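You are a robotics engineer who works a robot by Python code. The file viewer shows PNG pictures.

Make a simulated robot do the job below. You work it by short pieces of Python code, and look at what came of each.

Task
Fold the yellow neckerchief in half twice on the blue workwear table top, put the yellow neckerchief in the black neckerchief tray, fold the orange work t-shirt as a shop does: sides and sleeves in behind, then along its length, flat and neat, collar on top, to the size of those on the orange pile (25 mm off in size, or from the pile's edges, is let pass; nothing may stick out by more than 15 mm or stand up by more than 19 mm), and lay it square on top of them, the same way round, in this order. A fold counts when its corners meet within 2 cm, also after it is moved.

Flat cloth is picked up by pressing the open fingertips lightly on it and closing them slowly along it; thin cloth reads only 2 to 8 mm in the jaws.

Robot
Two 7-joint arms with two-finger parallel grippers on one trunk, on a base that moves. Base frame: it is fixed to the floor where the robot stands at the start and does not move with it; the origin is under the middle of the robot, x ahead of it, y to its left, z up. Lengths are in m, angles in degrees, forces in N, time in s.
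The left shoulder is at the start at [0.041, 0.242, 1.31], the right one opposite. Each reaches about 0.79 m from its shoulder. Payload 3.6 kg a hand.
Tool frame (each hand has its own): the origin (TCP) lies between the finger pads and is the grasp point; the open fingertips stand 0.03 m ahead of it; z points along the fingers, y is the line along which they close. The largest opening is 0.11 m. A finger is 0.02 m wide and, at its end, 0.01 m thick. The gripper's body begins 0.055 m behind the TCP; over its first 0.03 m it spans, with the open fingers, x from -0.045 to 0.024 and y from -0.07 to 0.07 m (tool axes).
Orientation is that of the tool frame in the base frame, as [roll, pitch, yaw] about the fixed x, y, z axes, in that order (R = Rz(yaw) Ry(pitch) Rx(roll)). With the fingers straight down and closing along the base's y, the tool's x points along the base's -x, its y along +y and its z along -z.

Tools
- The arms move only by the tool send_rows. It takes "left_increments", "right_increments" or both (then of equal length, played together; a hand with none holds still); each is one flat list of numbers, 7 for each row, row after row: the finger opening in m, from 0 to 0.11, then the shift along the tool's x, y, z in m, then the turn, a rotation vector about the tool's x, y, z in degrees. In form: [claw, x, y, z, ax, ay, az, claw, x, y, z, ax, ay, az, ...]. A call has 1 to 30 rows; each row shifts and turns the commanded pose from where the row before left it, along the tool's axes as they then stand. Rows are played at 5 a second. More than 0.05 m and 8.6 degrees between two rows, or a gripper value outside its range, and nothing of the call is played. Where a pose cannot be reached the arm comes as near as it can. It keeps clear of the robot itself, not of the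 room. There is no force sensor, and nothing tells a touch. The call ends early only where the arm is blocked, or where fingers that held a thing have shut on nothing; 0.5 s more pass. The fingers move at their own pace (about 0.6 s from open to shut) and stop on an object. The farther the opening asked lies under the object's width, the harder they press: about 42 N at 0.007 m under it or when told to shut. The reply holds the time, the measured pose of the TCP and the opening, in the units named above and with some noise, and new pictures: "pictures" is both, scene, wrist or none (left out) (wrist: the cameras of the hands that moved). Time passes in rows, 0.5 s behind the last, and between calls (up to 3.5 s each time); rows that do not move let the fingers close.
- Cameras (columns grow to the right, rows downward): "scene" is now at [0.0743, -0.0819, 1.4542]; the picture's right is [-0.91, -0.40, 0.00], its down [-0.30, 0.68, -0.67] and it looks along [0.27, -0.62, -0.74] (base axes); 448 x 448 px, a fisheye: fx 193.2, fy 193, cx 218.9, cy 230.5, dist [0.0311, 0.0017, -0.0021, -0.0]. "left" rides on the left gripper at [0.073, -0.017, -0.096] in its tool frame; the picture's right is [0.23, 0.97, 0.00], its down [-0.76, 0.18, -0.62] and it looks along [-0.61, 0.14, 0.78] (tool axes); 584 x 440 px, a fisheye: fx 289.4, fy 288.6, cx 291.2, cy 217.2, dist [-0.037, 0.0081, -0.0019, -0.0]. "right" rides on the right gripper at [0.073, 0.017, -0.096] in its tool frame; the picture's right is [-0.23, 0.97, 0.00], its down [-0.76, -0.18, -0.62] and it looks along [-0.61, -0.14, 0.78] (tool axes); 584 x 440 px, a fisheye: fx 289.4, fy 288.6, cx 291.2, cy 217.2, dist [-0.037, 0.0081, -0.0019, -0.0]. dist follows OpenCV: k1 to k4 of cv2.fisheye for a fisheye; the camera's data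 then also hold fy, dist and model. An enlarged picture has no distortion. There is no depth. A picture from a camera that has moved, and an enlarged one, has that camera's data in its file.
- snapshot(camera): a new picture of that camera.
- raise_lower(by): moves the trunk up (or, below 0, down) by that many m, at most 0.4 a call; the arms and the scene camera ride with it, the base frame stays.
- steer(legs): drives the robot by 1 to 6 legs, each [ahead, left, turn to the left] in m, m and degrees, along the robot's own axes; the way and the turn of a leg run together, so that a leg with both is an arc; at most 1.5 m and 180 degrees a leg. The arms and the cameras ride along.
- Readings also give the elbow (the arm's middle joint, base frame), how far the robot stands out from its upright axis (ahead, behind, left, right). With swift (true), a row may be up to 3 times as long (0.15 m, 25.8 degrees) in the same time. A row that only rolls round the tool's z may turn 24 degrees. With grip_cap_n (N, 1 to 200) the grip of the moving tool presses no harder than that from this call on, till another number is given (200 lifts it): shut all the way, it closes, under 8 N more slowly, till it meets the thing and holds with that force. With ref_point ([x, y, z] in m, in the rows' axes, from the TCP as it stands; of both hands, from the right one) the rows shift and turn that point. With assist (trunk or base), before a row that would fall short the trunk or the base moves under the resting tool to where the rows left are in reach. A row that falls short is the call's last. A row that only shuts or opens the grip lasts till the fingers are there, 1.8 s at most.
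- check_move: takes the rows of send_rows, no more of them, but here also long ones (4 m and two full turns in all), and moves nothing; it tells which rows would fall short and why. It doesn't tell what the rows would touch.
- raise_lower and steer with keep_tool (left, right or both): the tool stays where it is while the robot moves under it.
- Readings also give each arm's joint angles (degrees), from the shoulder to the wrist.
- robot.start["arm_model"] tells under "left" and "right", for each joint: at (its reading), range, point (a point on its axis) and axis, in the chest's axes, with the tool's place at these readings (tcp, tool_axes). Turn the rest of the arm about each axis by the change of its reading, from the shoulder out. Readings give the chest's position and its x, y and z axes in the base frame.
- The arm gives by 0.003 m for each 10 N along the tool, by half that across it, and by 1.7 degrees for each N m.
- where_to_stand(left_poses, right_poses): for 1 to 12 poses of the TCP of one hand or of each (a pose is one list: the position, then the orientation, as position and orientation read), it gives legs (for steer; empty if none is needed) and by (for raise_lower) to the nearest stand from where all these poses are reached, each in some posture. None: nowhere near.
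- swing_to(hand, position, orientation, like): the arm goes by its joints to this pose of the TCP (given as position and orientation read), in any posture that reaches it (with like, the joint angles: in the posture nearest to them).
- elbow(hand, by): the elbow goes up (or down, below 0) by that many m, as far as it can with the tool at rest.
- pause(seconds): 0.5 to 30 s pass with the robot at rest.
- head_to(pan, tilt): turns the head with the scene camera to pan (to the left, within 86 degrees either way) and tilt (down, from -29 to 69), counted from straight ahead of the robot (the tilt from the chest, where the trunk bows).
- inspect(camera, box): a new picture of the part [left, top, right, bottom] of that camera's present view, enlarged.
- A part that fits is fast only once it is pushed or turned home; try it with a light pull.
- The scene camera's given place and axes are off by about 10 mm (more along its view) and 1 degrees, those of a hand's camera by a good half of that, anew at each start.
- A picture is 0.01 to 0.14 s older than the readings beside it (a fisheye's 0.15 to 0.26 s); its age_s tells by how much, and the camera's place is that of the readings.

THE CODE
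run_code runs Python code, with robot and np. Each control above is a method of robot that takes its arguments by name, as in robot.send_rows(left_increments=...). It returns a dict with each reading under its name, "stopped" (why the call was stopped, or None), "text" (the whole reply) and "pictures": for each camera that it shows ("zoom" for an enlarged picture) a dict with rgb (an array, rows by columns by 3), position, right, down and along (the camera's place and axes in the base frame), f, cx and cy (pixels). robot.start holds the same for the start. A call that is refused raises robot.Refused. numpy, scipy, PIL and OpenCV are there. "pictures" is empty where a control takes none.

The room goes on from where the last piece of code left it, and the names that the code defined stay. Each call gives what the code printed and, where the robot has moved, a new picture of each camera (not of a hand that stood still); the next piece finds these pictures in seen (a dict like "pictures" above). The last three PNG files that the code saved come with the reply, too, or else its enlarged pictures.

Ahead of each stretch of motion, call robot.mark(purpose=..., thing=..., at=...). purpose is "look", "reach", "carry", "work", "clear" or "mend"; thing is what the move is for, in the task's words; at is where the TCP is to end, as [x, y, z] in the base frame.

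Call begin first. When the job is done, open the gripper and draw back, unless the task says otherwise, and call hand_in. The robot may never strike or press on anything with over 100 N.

Request:
begin()

```text
The code runs in /workdir/runs/start0.
time_s: 0.0
left_position: [0.3429, -0.0449, 1.0535]
left_orientation: [179.6, 0.2, 179.8]
left_finger_gap: 0.11
left_joint angles: [76.8, 5.5, -85.9, 102.5, 114.3, -118.6, 135.5]
left_elbow: [0.342, 0.2427, 1.2231]
right_position: [0.3568, -0.4195, 1.0468]
right_orientation: [179.8, -0.2, -179.9]
right_finger_gap: 0.11
right_joint angles: [12.3, 49.5, 4.5, 115.6, 162.4, 164.2, 124.2]
right_elbow: [0.1011, -0.4809, 1.116]
trunk travel left (down, up): [-0.424, 0.339]
robot x, y, heading: [-0.0021, -0.0015, 0.2]
stands out: [0.42, 0.27, 0.31, 0.56]
chest position: [0.022, -0.0003, 1.311]
chest axes: [[0.9982, 0.0, -0.0597], [0.0, 1.0, 0.0002], [0.0597, -0.0002, 0.9982]]
head pan, tilt: [-66.1, 47.6]
at 0 s; pictures: scene, right, left
```

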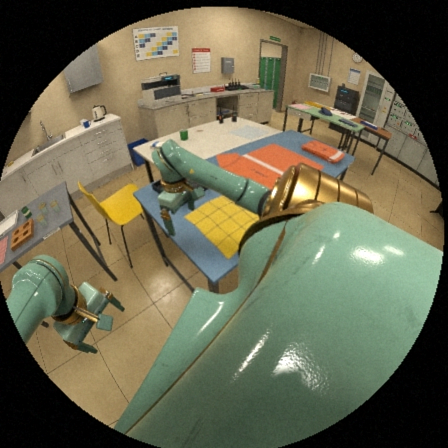

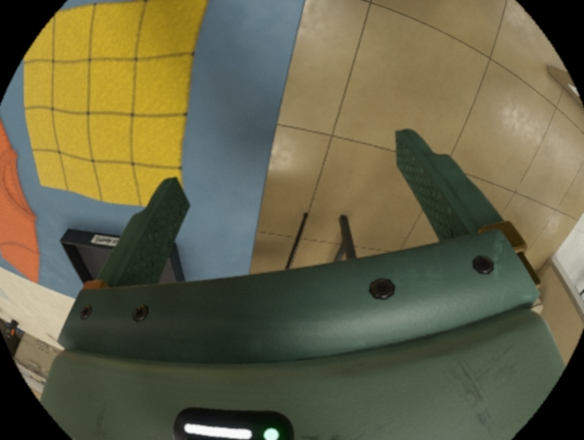

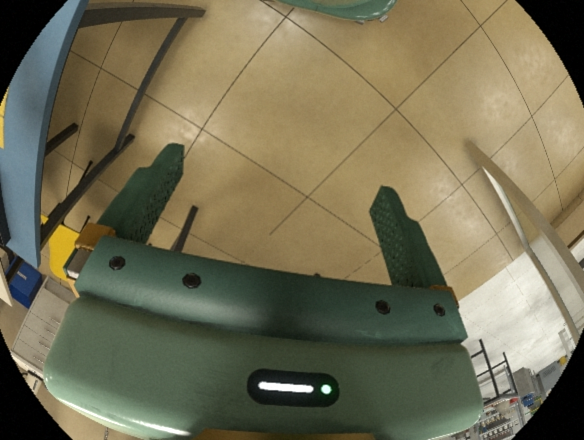

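```python
import json, os
s=robot.start
for k,v in s.items():
    if k!='pictures': print(k, v)
for k,p in s['pictures'].items():
    print(k,{a:(b if a!='rgb' else b.shape) for a,b in p.items()})
print([m for m in dir(robot) if not m.startswith('_')])
r=robot.inspect(camera='scene',box=[120,90,380,300])
print(r['text'])
print({a:(b if a!='rgb' else b.shape) for a,b in r['pictures']['zoom'].items()})
```

```text
stopped None
text time_s: 0.0
left_position: [0.3429, -0.0449, 1.0535]
left_orientation: [179.6, 0.2, 179.8]
left_finger_gap: 0.11
left_joint angles: [76.8, 5.5, -85.9, 102.5, 114.3, -118.6, 135.5]
left_elbow: [0.342, 0.2427, 1.2231]
right_position: [0.3568, -0.4195, 1.0468]
right_orientation: [179.8, -0.2, -179.9]
right_finger_gap: 0.11
right_joint angles: [12.3, 49.5, 4.5, 115.6, 162.4, 164.2, 124.2]
right_elbow: [0.1011, -0.4809, 1.116]
trunk travel left (down, up): [-0.424, 0.339]
robot x, y, heading: [-0.0021, -0.0015, 0.2]
stands out: [0.42, 0.27, 0.31, 0.56]
chest position: [0.022, -0.0003, 1.311]
chest axes: [[0.9982, 0.0, -0.0597], [0.0, 1.0, 0.0002], [0.0597, -0.0002, 0.9982]]
head pan, tilt: [-66.1, 47.6]
time_s 0.0
left_position [0.3429, -0.0449, 1.0535]
left_orientation [179.6, 0.2, 179.8]
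left_finger_gap 0.11
left_joint angles [76.8, 5.5, -85.9, 102.5, 114.3, -118.6, 135.5]
left_elbow [0.342, 0.2427, 1.2231]
right_position [0.3568, -0.4195, 1.0468]
right_orientation [179.8, -0.2, -179.9]
right_finger_gap 0.11
right_joint angles [12.3, 49.5, 4.5, 115.6, 162.4, 164.2, 124.2]
right_elbow [0.1011, -0.4809, 1.116]
trunk travel left (down, up) [-0.424, 0.339]
robot x, y, heading [-0.0021, -0.0015, 0.2]
stands out [0.42, 0.27, 0.31, 0.56]
chest position [0.022, -0.0003, 1.311]
chest axes [[0.9982, 0.0, -0.0597], [0.0, 1.0, 0.0002], [0.0597, -0.0002, 0.9982]]
head pan, tilt [-66.1, 47.6]
arm_model {'left': {'at': [76.85, 5.51, -85.95, 102.53, 114.27, -118.56, 135.53], 'range': [[-66.0, 170.0], [-23.0, 147.0], [-147.0, 147.0], [2.0, 144.0], [-164.0, 164.0], [-164.0, 164.0], [-172.0, 172.0]], 'point': [[0.0195, 0.1739, 0.0002], [0.0195, 0.242, 0.0002], [0.1102, 0.251, -0.021], [0.3251, 0.243, -0.069], [0.3438, 0.1482, -0.0664], [0.3236, -0.0457, -0.0477], [0.3271, -0.0454, -0.1026]], 'axis': [[0.0, -1.0, 0.0002], [0.2272, 0.0002, 0.9738], [-0.9694, -0.0959, 0.2262], [-0.22, -0.0706, -0.9729], [0.1036, 0.9901, -0.0952], [-0.6356, 0.6164, 0.4648], [-0.0636, -0.0068, 0.998]], 'slides': [False, False, False, False, False, False, False], 'tcp': [0.3356, -0.0445, -0.2373], 'tool_axes': [[-0.998, 0.003, -0.0636], [0.0026, 1.0, 0.0069], [0.0636, 0.0068, -0.998]]}, 'right': {'at': [12.35, 49.52, 4.51, 115.56, 162.38, 164.2, 124.2], 'range': [[-66.0, 170.0], [-23.0, 147.0], [-147.0, 147.0], [2.0, 144.0], [-164.0, 164.0], [-164.0, 164.0], [-172.0, 172.0]], 'point': [[0.0195, -0.1734, 0.0003], [0.0195, -0.2414, 0.0003], [0.0325, -0.3126, -0.0591], [0.0909, -0.4803, -0.1896], [0.181, -0.4749, -0.155], [0.339, -0.4197, -0.0534], [0.3421, -0.4195, -0.1083]], 'axis': [[0.0, -1.0,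 0.0002], [-0.9768, 0.0, -0.2142], [0.1391, -0.7607, -0.634], [-0.2393, -0.6471, 0.7239], [0.8069, 0.2821, 0.5189], [0.7426, 0.4895, -0.4571], [0.0567, 0.0035, -0.9984]], 'slides': [False, False, False, False, False, False, False], 'tcp': [0.3498, -0.419, -0.2431], 'tool_axes': [[-0.9984, -0.0013, -0.0567], [-0.0015, 1.0, 0.0034], [0.0567, 0.0035, -0.9984]]}}
scene {'position': array([ 0.0743, -0.0819,  1.4542]), 'right': array([-9.145e-01, -4.046e-01,  3.000e-04]), 'down': array([-0.2992,  0.6759, -0.6735]), 'along': array([ 0.2723, -0.616 , -0.7392]), 'f': 193.2, 'cx': 218.9, 'cy': 230.5, 'fy': 193.0, 'dist': array([ 0.0311,  0.0017, -0.0021, -0.    ]), 'model': 'fisheye', 'age_s': 0.177, 'rgb': (448, 448, 3)}
right {'position': array([ 0.2839, -0.403 ,  1.1416]), 'right': array([0.2258, 0.9741, 0.002 ]), 'down': array([ 0.7644, -0.1784,  0.6195]), 'along': array([ 0.604 , -0.1384, -0.785 ]), 'f': 289.4, 'cx': 291.2, 'cy': 217.2, 'fy': 288.6, 'dist': array([-0.037 ,  0.0081, -0.0019, -0.    ]), 'model': 'fisheye', 'age_s': 0.241, 'rgb': (440, 584, 3)}
left {'position': array([ 0.2697, -0.0632,  1.1486]), 'right': array([-0.2245,  0.9745,  0.0055]), 'down': array([0.7604, 0.1716, 0.6264]), 'along': array([ 0.6094,  0.1448, -0.7795]), 'f': 289.4, 'cx': 291.2, 'cy': 217.2, 'fy': 288.6, 'dist': array([-0.037 ,  0.0081, -0.0019, -0.    ]), 'model': 'fisheye', 'age_s': 0.254, 'rgb': (440, 584, 3)}
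['Refused', 'start']
1.13 times; it has an f, cx and cy of its own
{'position': array([ 0.0743, -0.0819,  1.4542]), 'right': array([-9.145e-01, -4.046e-01,  3.000e-04]), 'down': array([-0.2992,  0.6759, -0.6735]), 'along': array([ 0.2723, -0.616 , -0.7392]), 'f': 217.9, 'cx': 148.1, 'cy': 301.7, 'age_s': 0.177, 'rgb': (448, 448, 3)}
at 0 s; pictures: 002_zoom.png
```

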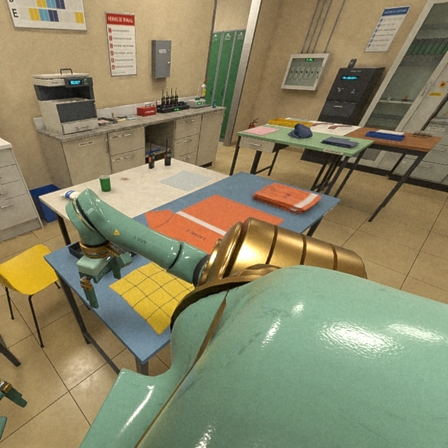

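```python
import cv2
from PIL import Image, ImageDraw
from scipy.spatial.transform import Rotation as Rot
np.set_printoptions(precision=4,suppress=True)
def ray(p,uv):
    u,v=uv
    x=(u-p['cx'])/p['f']; y=(v-p['cy'])/p.get('fy',p['f'])
    if p.get('model')=='fisheye':
        td=np.hypot(x,y); k=p['dist']; t=td
        for _ in range(20):
            f=t*(1+k[0]*t**2+k[1]*t**4+k[2]*t**6+k[3]*t**8)-td
            df=1+3*k[0]*t**2+5*k[1]*t**4+7*k[2]*t**6+9*k[3]*t**8
            t-=f/df
        s=np.sin(t)/td if td>1e-9 else 1
        d=np.array([x*s,y*s,np.cos(t)])
    else:
        d=np.array([x,y,1.]);d/=np.linalg.norm(d)
    return d[0]*np.array(p['right'])+d[1]*np.array(p['down'])+d[2]*np.array(p['along'])
def onz(p,uv,z):
    d=ray(p,uv);o=np.array(p['position']);return o+d*(z-o[2])/d[2]
def proj(p,P):
    P=np.asarray(P,float); D=P-np.array(p['position'])
    x=D@np.array(p['right']);y=D@np.array(p['down']);z=D@np.array(p['along'])
    if p.get('model')=='fisheye':
        r=np.hypot(x,y);t=np.arctan2(r,z);k=p['dist']
        td=t*(1+k[0]*t**2+k[1]*t**4+k[2]*t**6+k[3]*t**8)
        s=td/np.maximum(r,1e-9)
        u=p['cx']+p['f']*x*s; v=p['cy']+p.get('fy',p['f'])*y*s
        u=np.where(t>1.6,-1000,u)
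    else:
        zz=np.where(z>1e-6,z,1e-6)
        u=p['cx']+p['f']*x/zz; v=p['cy']+p['f']*y/zz
    return np.stack([u,v],-1)
def tri(obs):
    A=np.zeros((3,3));b=np.zeros(3)
    for p,uv in obs:
        d=ray(p,uv);M=np.eye(3)-np.outer(d,d);A+=M;b+=M@np.array(p['position'])
    X=np.linalg.solve(A,b)
    err=[np.linalg.norm(np.cross(ray(p,uv),X-np.array(p['position']))) for p,uv in obs]
    return X,np.array(err)
def big(p,name,box=None,k=2):
    im=Image.fromarray(p['rgb'])
    if box: im=im.crop(box)
    im=im.resize((int(im.width*k),int(im.height*k)),Image.BICUBIC); im.save(name)
def ortho(p,z,xr,yr,res=0.002,name=None,grid=0.1):
    # picture: up=+x , left=+y
    xs=np.arange(xr[1],xr[0],-res); ys=np.arange(yr[1],yr[0],-res)
    X,Y=np.meshgrid(xs,ys,indexing='ij')
    uv=proj(p,np.stack([X,Y,np.full_like(X,z)],-1)).astype(np.float32)
    im=cv2.remap(p['rgb'],uv[...,0],uv[...,1],cv2.INTER_CUBIC)
    if name:
        I=Image.fromarray(im);d=ImageDraw.Draw(I,'RGBA')
        for x in np.arange(np.ceil(xr[0]/grid)*grid,xr[1],grid):
            r=(xr[1]-x)/res;d.line([(0,r),(I.width,r)],fill=(255,255,255,70));d.text((2,r),f'{x:.2f}',fill=(255,255,255,255))
        for y in np.arange(np.ceil(yr[0]/grid)*grid,yr[1],grid):
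            c=(yr[1]-y)/res;d.line([(c,0),(c,I.height)],fill=(255,255,255,70));d.text((c+2,2),f'{y:.2f}',fill=(255,255,255,255))
        I.save(name)
    return im
S0=s['pictures']
big(S0['scene'],'a.png',(110,90,380,310),4)
big(S0['right'],'b.png',None,2)
big(S0['left'],'c.png',None,2)
```

```text
at 0 s; pictures: a.png, b.png, c.png
```

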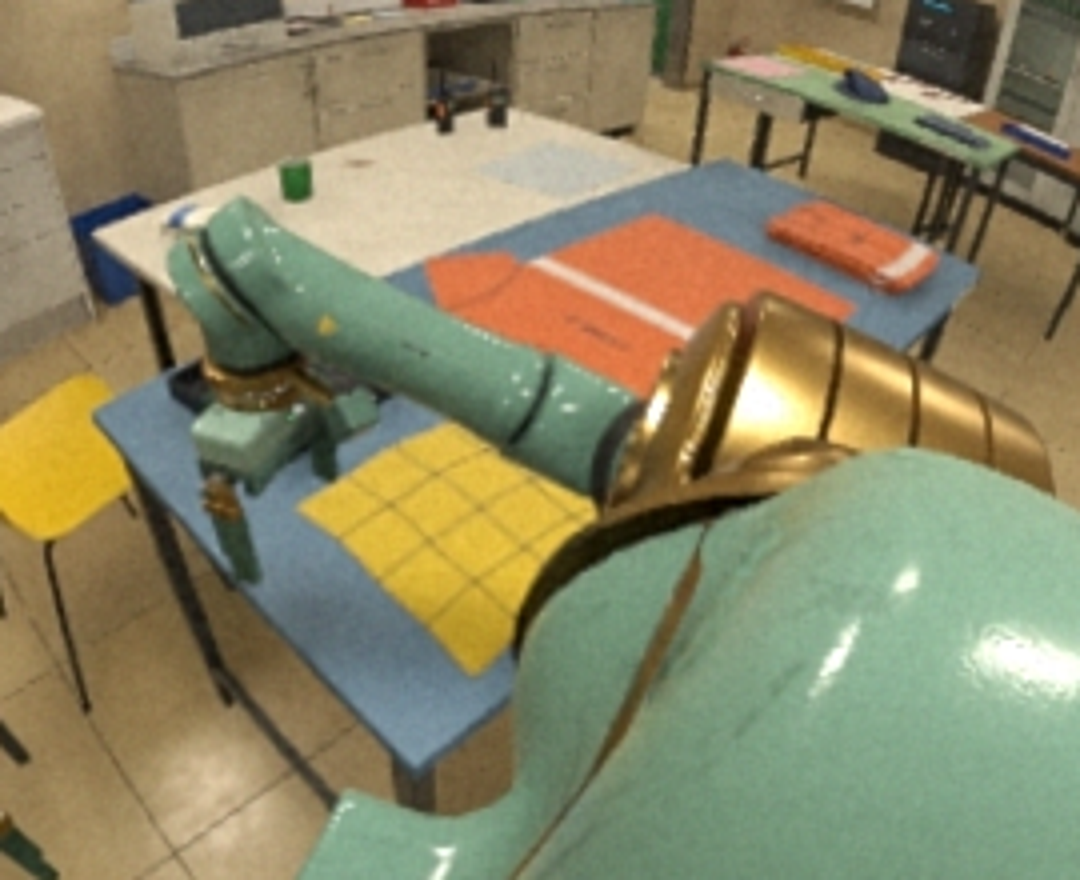

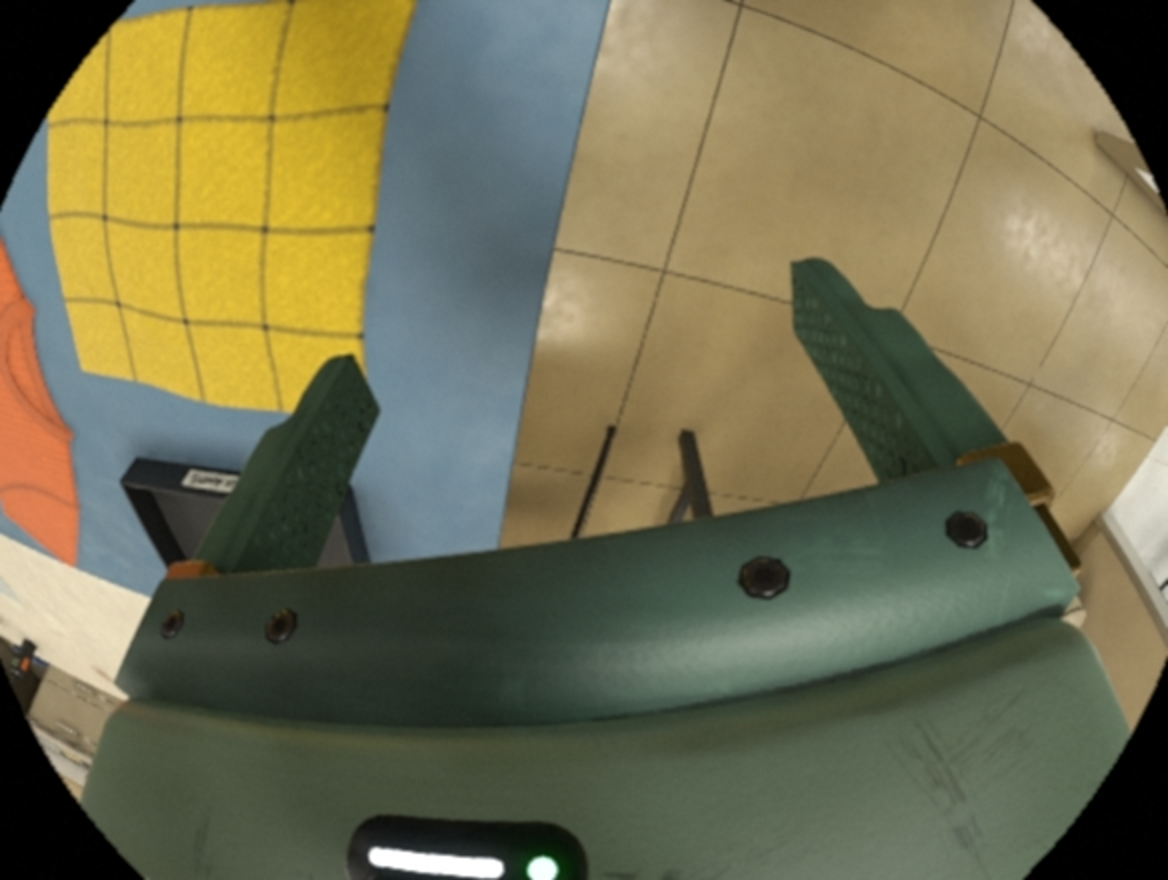

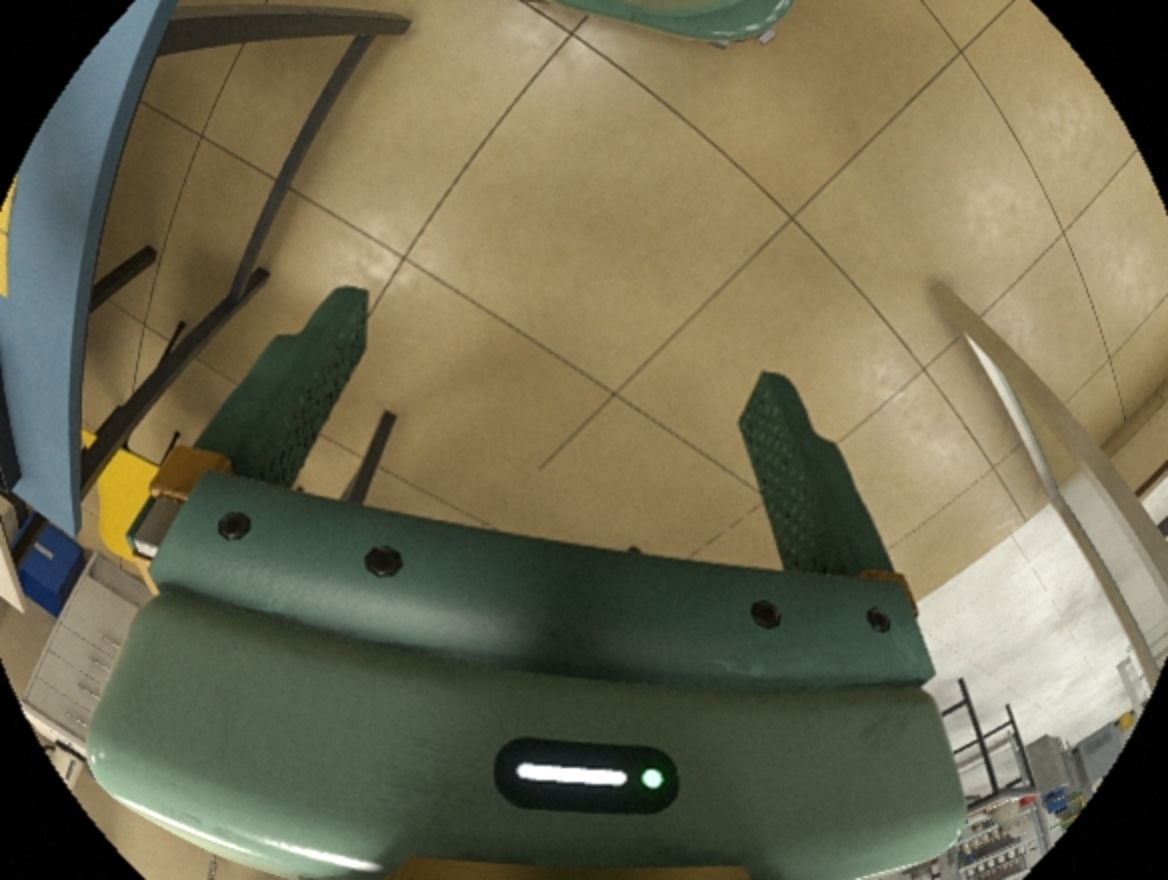

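```python
sc=lambda u,v:(110+u/4-0.375,90+v/4-0.375)
rr=lambda u,v:(u/2-0.25,v/2-0.25)
for a,b in [((476,577),(272,117)),((432,540),(266,229)),((392,505),(267,326)),((525,547),(180,119)),((478,512),(177,226)),((435,475),(185,321)),((450,422),(82,372))]:
    print(tri([(S0['scene'],sc(*a)),(S0['right'],rr(*b))]))
ortho(S0['scene'],0.78,(-0.3,1.9),(-2.6,0.0),0.0025,'a.png',0.2);
ortho(S0['right'],0.78,(0,1.2),(-1.4,-0.2),0.0015,'b.png',0.1);
```

```text
(array([ 0.2554, -0.5751,  0.8499]), array([0.0085, 0.0085]))
(array([ 0.3152, -0.5989,  0.8588]), array([0.0074, 0.0074]))
(array([ 0.3618, -0.6016,  0.8917]), array([0.0062, 0.0062]))
(array([ 0.2248, -0.6498,  0.8336]), array([0.0089, 0.0089]))
(array([ 0.2909, -0.6798,  0.8373]), array([0.0064, 0.0064]))
(array([ 0.3506, -0.6924,  0.8602]), array([0.0079, 0.0079]))
(array([ 0.3307, -0.6974,  0.9462]), array([0.0021, 0.0021]))
at 0 s; pictures: a.png, b.png
```

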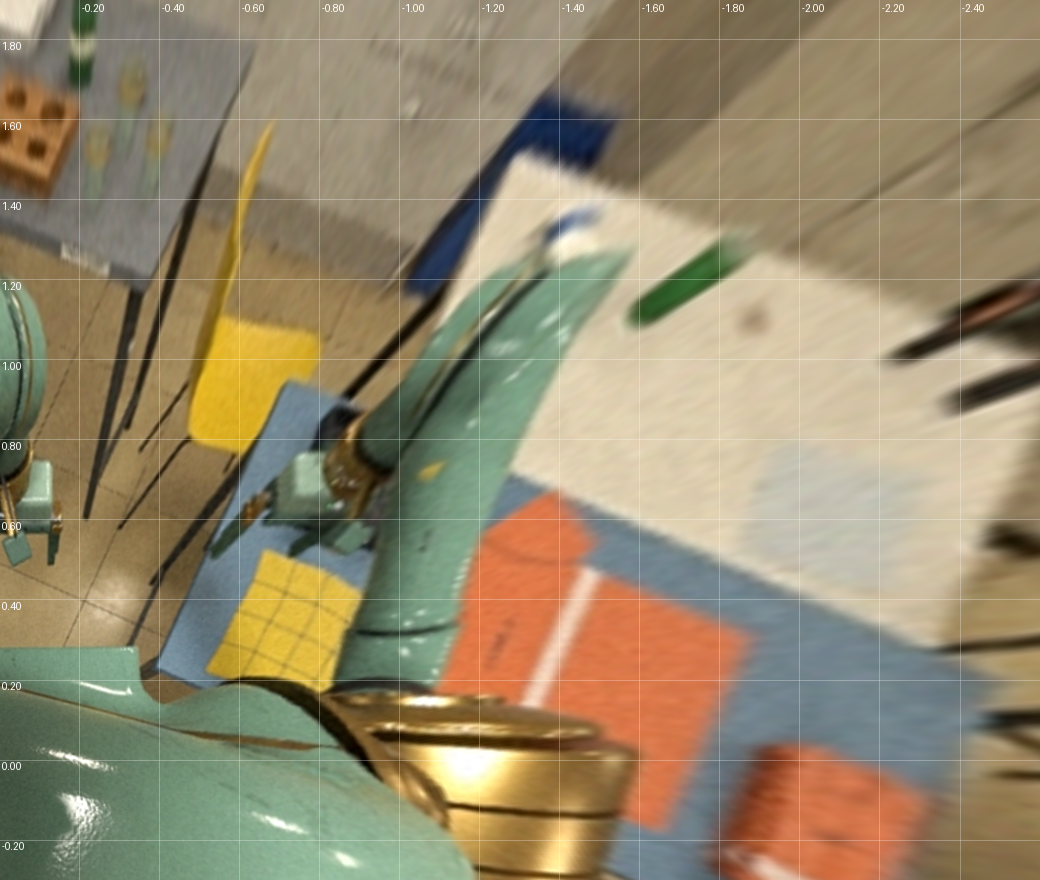

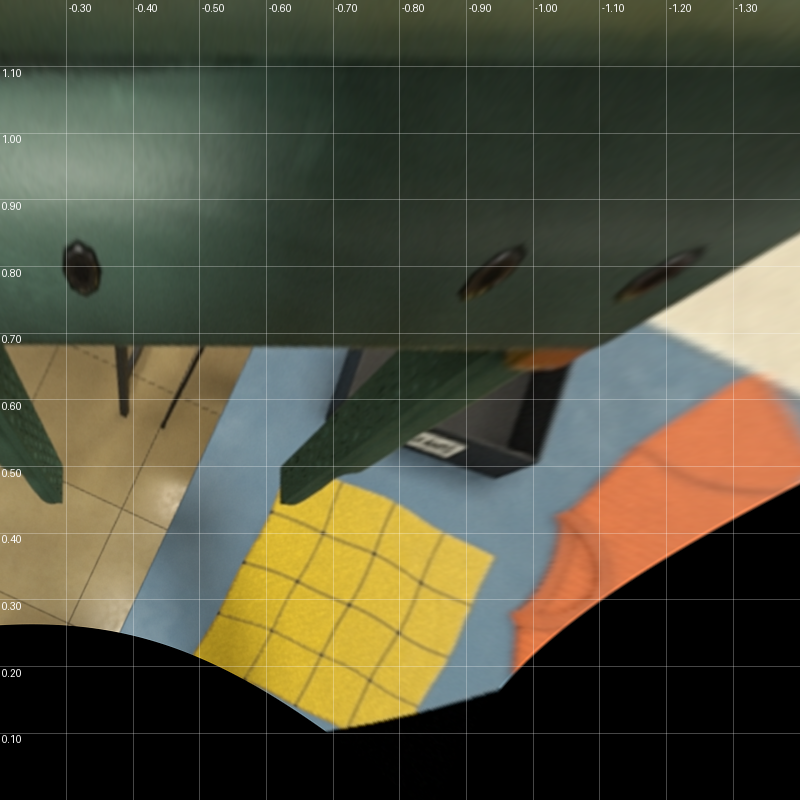

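```python
z1=robot.inspect(camera='scene',box=[175,180,275,280])['pictures']['zoom']
z2=robot.inspect(camera='scene',box=[285,125,365,185])['pictures']['zoom']
z3=robot.inspect(camera='scene',box=[200,125,330,205])['pictures']['zoom']
big(z1,'a.png',None,2);big(z2,'b.png',None,2);big(z3,'c.png',None,2)
```

```text
at 0 s; pictures: a.png, b.png, c.png
```

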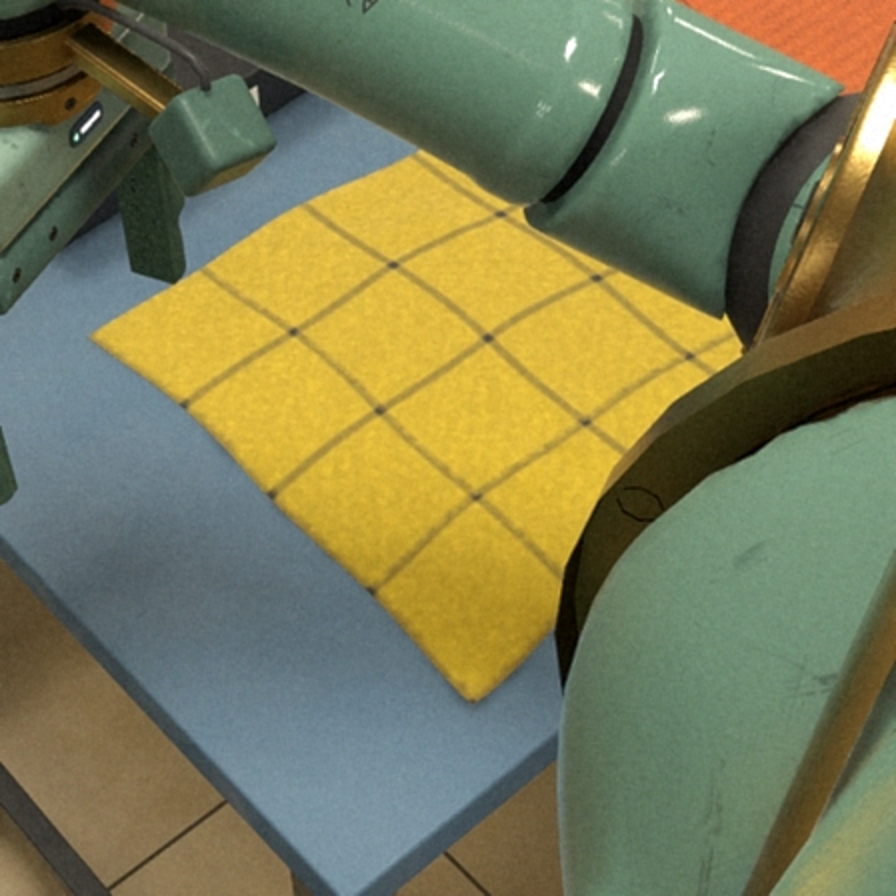

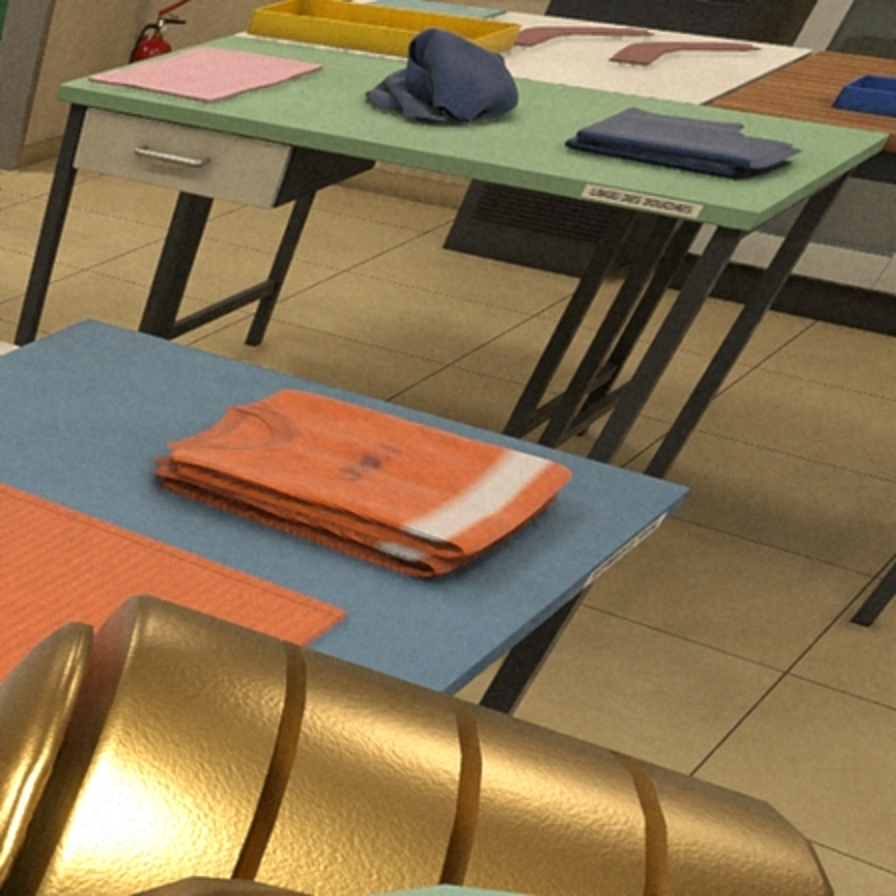

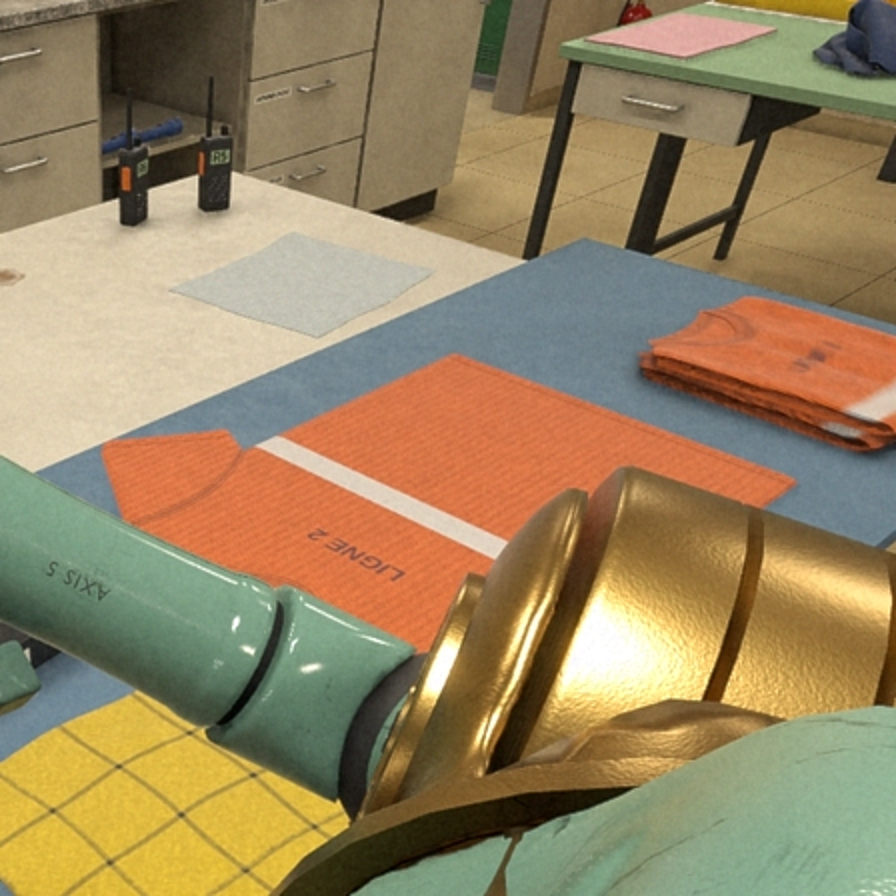

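```python
z4=robot.inspect(camera='right',box=[10,0,230,220])['pictures']['zoom']
big(z4,'a.png',None,2);print(z4['rgb'].shape)
z5=robot.inspect(camera='right',box=[0,110,180,290])['pictures']['zoom']
big(z5,'b.png',None,2)
```

```text
(584, 584, 3)
at 0 s; pictures: a.png, b.png
```

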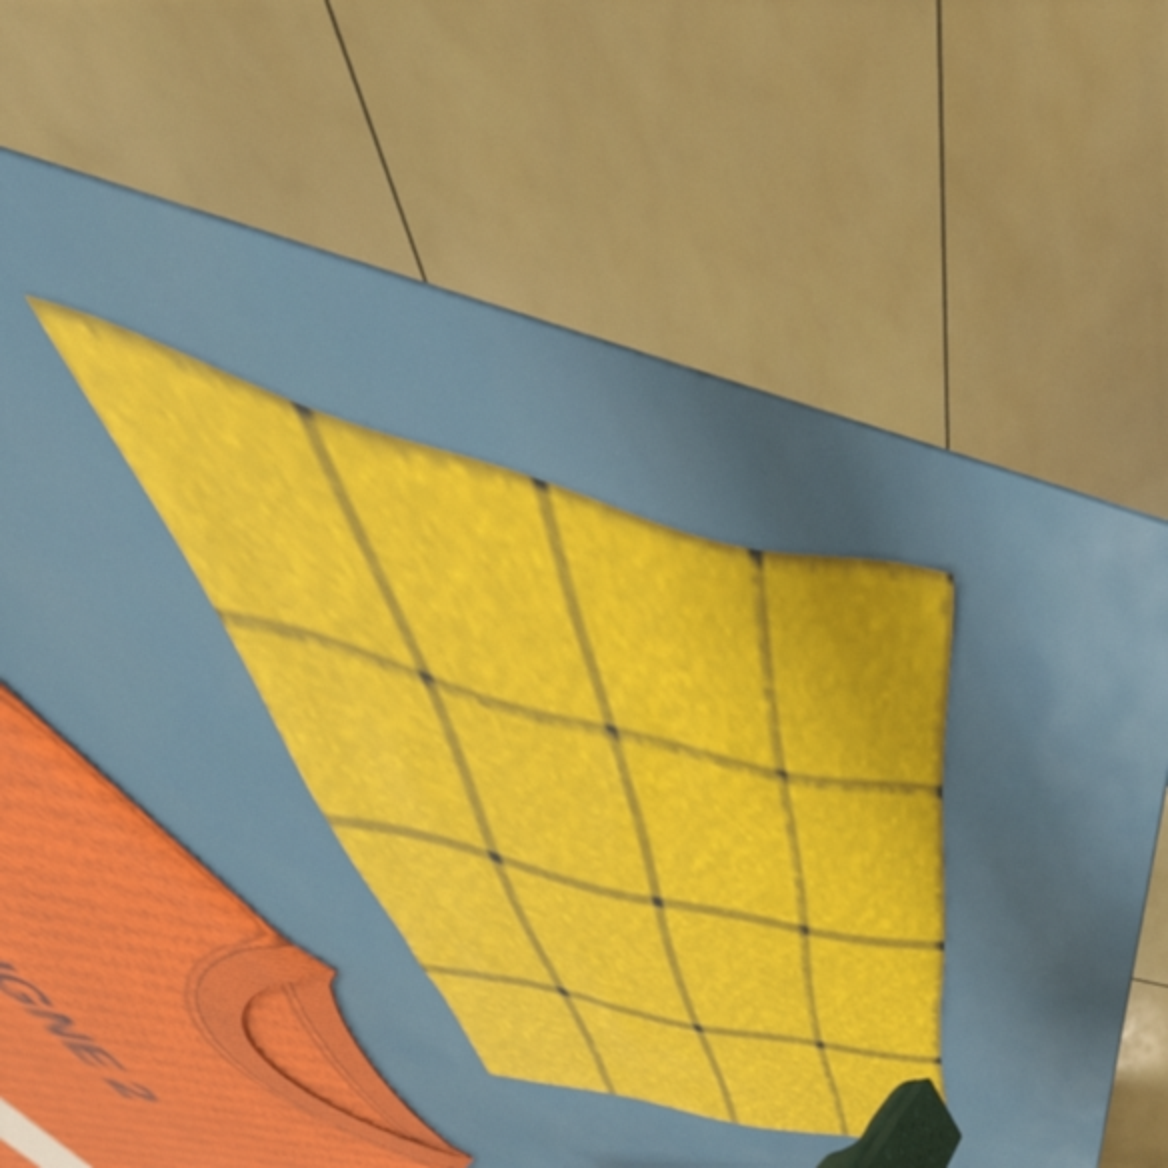

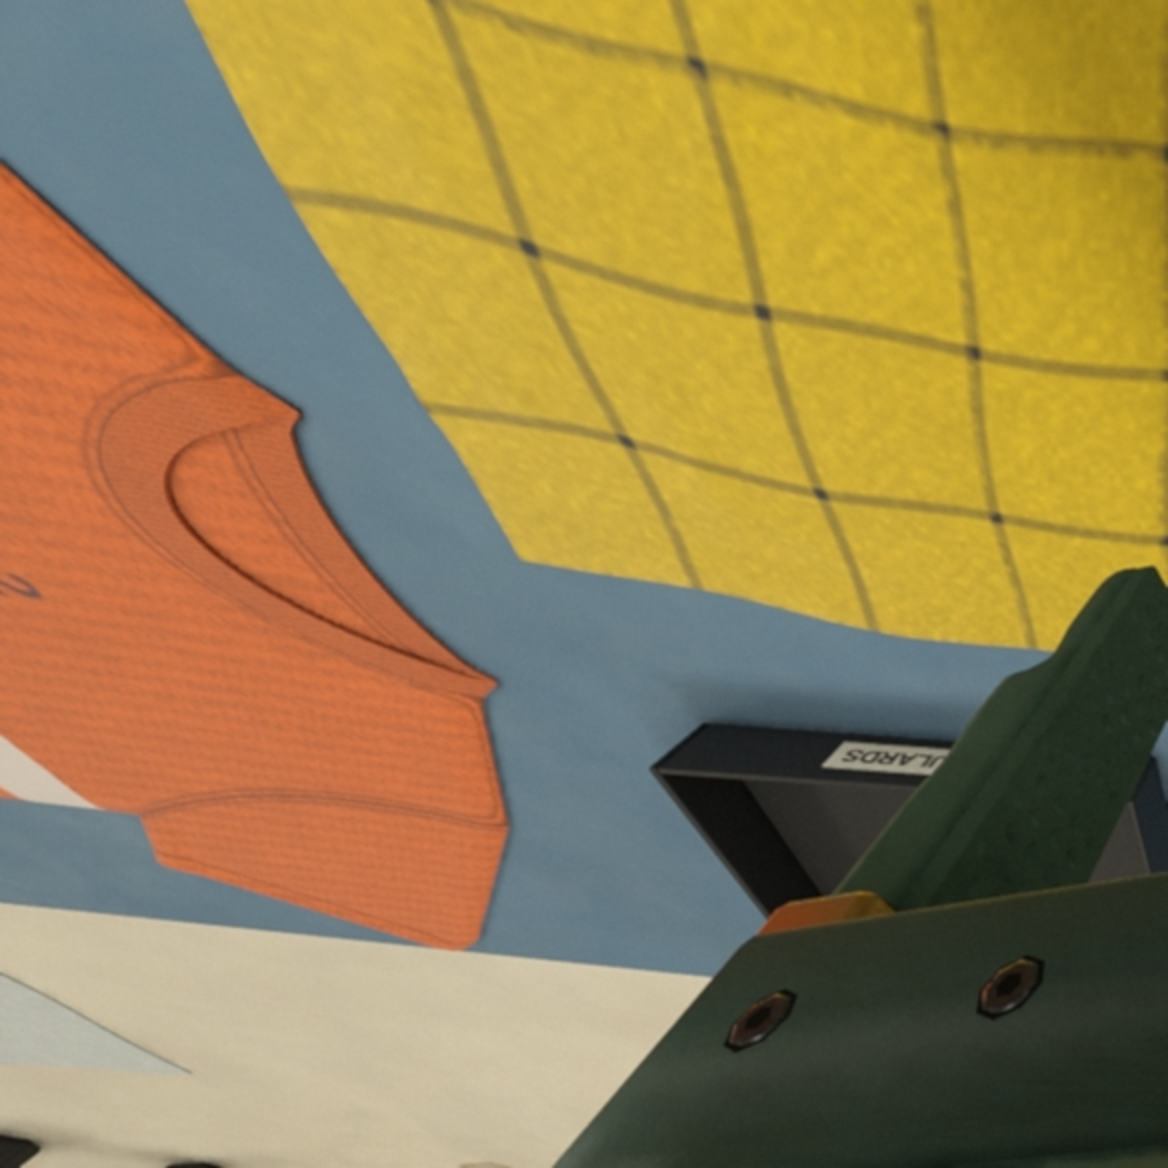

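```python
h=lambda u,v:(u/2-0.25,v/2-0.25)
pairs=[((476,496),(782,773)),((380,410),(804,930)),((293,331),(820,1044)),((585,422),(612,730)),((488,338),(657,902)),((394,265),(698,1028)),((690,356),(426,677)),((596,278),(495,857)),((500,214),(563,991)),((472,700),(951,575)),((371,591),(939,791)),((271,494),(940,945)),((185,403),(938,1060))]
for a,b in pairs: print(tri([(z1,h(*a)),(z4,h(*b))]))
```

```text
(array([ 0.2554, -0.5827,  0.8333]), array([0.0065, 0.0065]))
(array([ 0.3182, -0.6075,  0.8454]), array([0.0059, 0.0059]))
(array([ 0.3666, -0.6103,  0.8808]), array([0.005, 0.005]))
(array([ 0.2233, -0.6562,  0.8253]), array([0.0084, 0.0084]))
(array([ 0.2908, -0.6905,  0.8293]), array([0.0083, 0.0083]))
(array([ 0.3568, -0.7146,  0.8383]), array([0.0086, 0.0086]))
(array([ 0.1876, -0.7321,  0.8166]), array([0.0099, 0.0099]))
(array([ 0.2542, -0.7699,  0.8183]), array([0.0099, 0.0099]))
(array([ 0.3241, -0.8011,  0.8177]), array([0.0102, 0.0102]))
(array([ 0.2137, -0.476 ,  0.8281]), array([0.005, 0.005]))
(array([ 0.2789, -0.5119,  0.8325]), array([0.0039, 0.0039]))
(array([ 0.3415, -0.536 ,  0.8491]), array([0.0024, 0.0024]))
(array([ 0.393 , -0.5524,  0.8761]), array([0.0006, 0.0006]))
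at 0 s; pictures: none, as the robot has not moved
```

```python
z6=robot.inspect(camera='left',box=[0,0,140,200])['pictures']['zoom']
big(z6,'a.png',None,2)
z7=robot.inspect(camera='right',box=[200,0,400,200])['pictures']['zoom']
big(z7,'b.png',None,2)
```

```text
at 0 s; pictures: a.png, b.png
```

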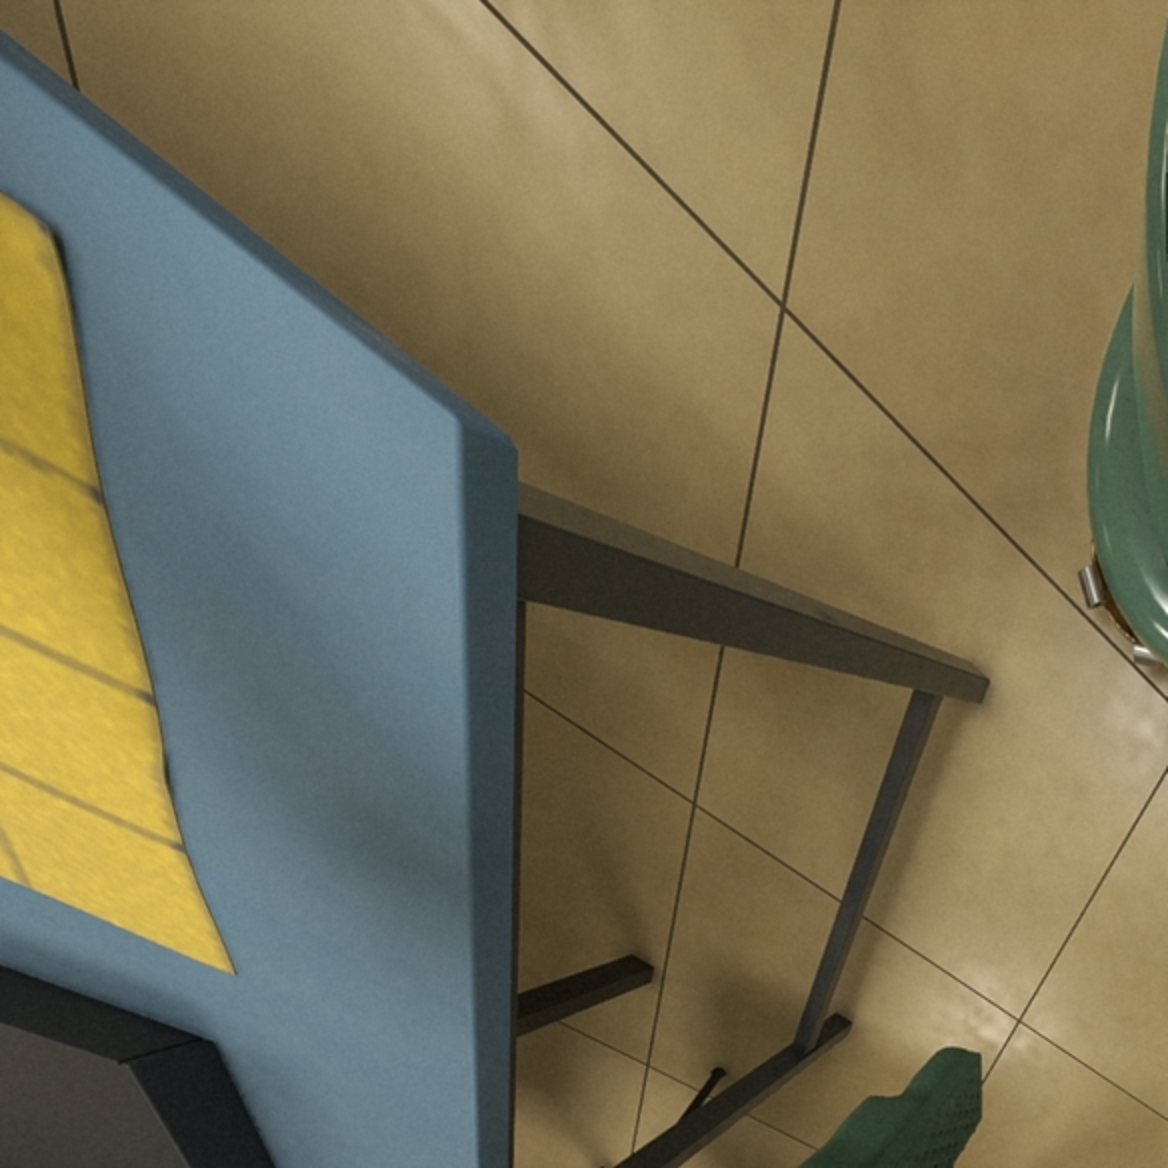

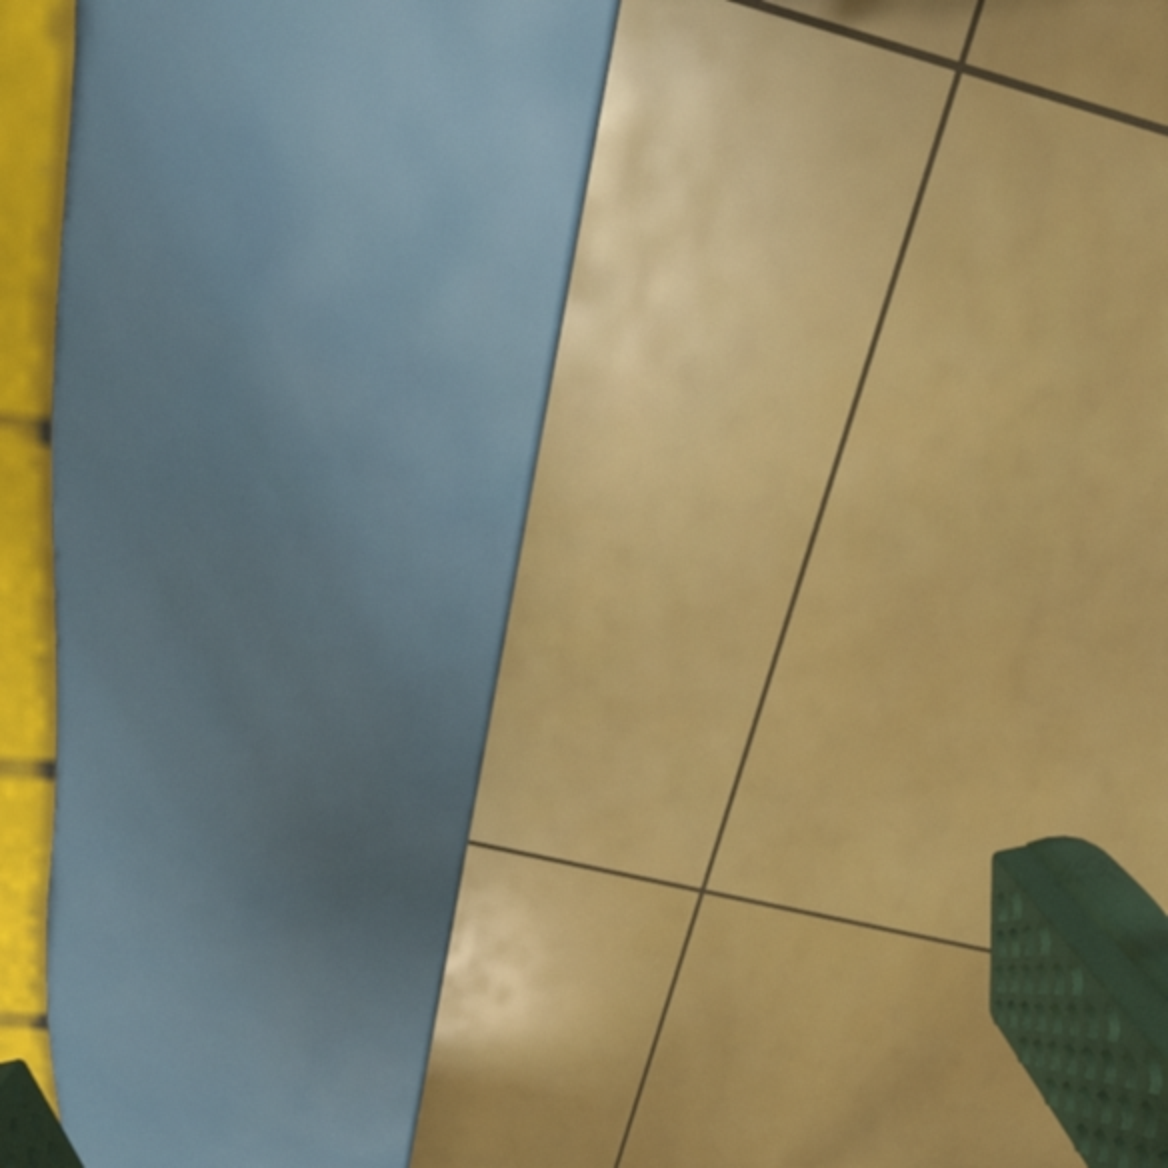

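```python
for a,b in [((52,232),(951,575)),((97,494),(939,791)),((150,700),(940,945)),((180,847),(938,1060))]:
    print(tri([(z6,h(*a)),(z4,h(*b))]))
print(tri([(z6,h(459,420)),(z1,h(340,897))]))
for zz in [0.80,0.82,0.84]:
  print(zz,'left corner',onz(z6,h(459,420),zz),onz(z6,h(477,1160),zz),onz(z6,h(0,55),zz),'right',onz(z7,h(618,0),zz),onz(z7,h(410,1160),zz),onz(z4,h(0,150),zz),onz(z4,h(1168,522),zz))
```

```text
(array([ 0.2154, -0.4804,  0.787 ]), array([0.0067, 0.0067]))
(array([ 0.2859, -0.5262,  0.7813]), array([0.0046, 0.0046]))
(array([ 0.3613, -0.5665,  0.7777]), array([0.0035, 0.0035]))
(array([ 0.4358, -0.6084,  0.7759]), array([0.0011, 0.0011]))
(array([ 0.2369, -0.397 ,  0.7558]), array([0.0059, 0.0059]))
0.8 left corner [ 0.2372 -0.3545  0.8   ] [ 0.6189 -0.5344  0.8   ] [ 0.1915 -0.4493  0.8   ] right [ 0.2419 -0.374   0.8   ] [ 0.5033 -0.4953  0.8   ] [ 0.0544 -0.7355  0.8   ] [ 0.2177 -0.3833  0.8   ]
0.82 left corner [ 0.2391 -0.3378  0.82  ] [ 0.5989 -0.5074  0.82  ] [ 0.1959 -0.4271  0.82  ] right [ 0.2443 -0.3757  0.82  ] [ 0.4905 -0.4899  0.82  ] [ 0.0679 -0.716   0.82  ] [ 0.2216 -0.3845  0.82  ]
0.84 left corner [ 0.2409 -0.3211  0.84  ] [ 0.5788 -0.4803  0.84  ] [ 0.2004 -0.405   0.84  ] right [ 0.2468 -0.3774  0.84  ] [ 0.4776 -0.4845  0.84  ] [ 0.0813 -0.6966  0.84  ] [ 0.2255 -0.3856  0.84  ]
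at 0 s; pictures: none, as the robot has not moved
```

```python
ZT=0.775
TH=np.radians(-24.9); C0=np.array([0.235,-0.372])
def setT(th,c0):
    global TH,C0,U,V,RT
    TH=th;C0=np.array(c0);U=np.array([np.cos(TH),np.sin(TH),0]);V=np.array([-np.sin(TH),np.cos(TH),0]);RT=np.stack([U,V,[0,0,1]],1)
setT(TH,C0)
def T2B(p):
    p=np.asarray(p,float); return p@RT.T+np.array([C0[0],C0[1],0])
def B2T(p):
    p=np.asarray(p,float); return (p-np.array([C0[0],C0[1],0]))@RT
def orthoT(p,z,ur,vr,res=0.002,name=None,grid=0.1,marks=None,alpha=60):
    us=np.arange(ur[1],ur[0],-res); vs=np.arange(vr[1],vr[0],-res)
    X,Y=np.meshgrid(us,vs,indexing='ij')
    P=T2B(np.stack([X,Y,np.full_like(X,z)],-1))
    ps=p if isinstance(p,list) else [p]
    im=np.zeros(X.shape+(3,),np.uint8)
    for q in ps:
        uv=proj(q,P).astype(np.float32)
        i=cv2.remap(q['rgb'],uv[...,0],uv[...,1],cv2.INTER_CUBIC)
        H,W=q['rgb'].shape[:2]
        m=(uv[...,0]>=1)&(uv[...,0]<W-2)&(uv[...,1]>=1)&(uv[...,1]<H-2)
        im[m]=i[m]
    if name:
        I=Image.fromarray(im);d=ImageDraw.Draw(I,'RGBA')
        if grid:
          for x in np.arange(np.ceil(ur[0]/grid)*grid,ur[1],grid):
            r=(ur[1]-x)/res;d.line([(0,r),(I.width,r)],fill=(255,255,255,alpha));d.text((2,r),f'{x:.2f}',fill=(255,255,255,255))
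          for y in np.arange(np.ceil(vr[0]/grid)*grid,vr[1],grid):
            c=(vr[1]-y)/res;d.line([(c,0),(c,I.height)],fill=(255,255,255,alpha));d.text((c+2,2),f'{y:.2f}',fill=(255,255,255,255))
        for m in (marks or []):
            r=(ur[1]-m[0])/res;c=(vr[1]-m[1])/res;d.ellipse([c-3,r-3,c+3,r+3],outline=(255,0,255,255))
        I.save(name)
    return im
orthoT([S0['scene'],z3,z2,z1],ZT,(-0.6,1.0),(-2.4,0.5),0.0022,'a.png');
za=robot.inspect(camera='right',box=[40,0,160,60])['pictures']['zoom']
zb=robot.inspect(camera='scene',box=[340,120,448,300])['pictures']['zoom']
big(za,'b.png',None,1.5);big(zb,'c.png',None,2)
```

```text
at 0 s; pictures: a.png, b.png, c.png
```

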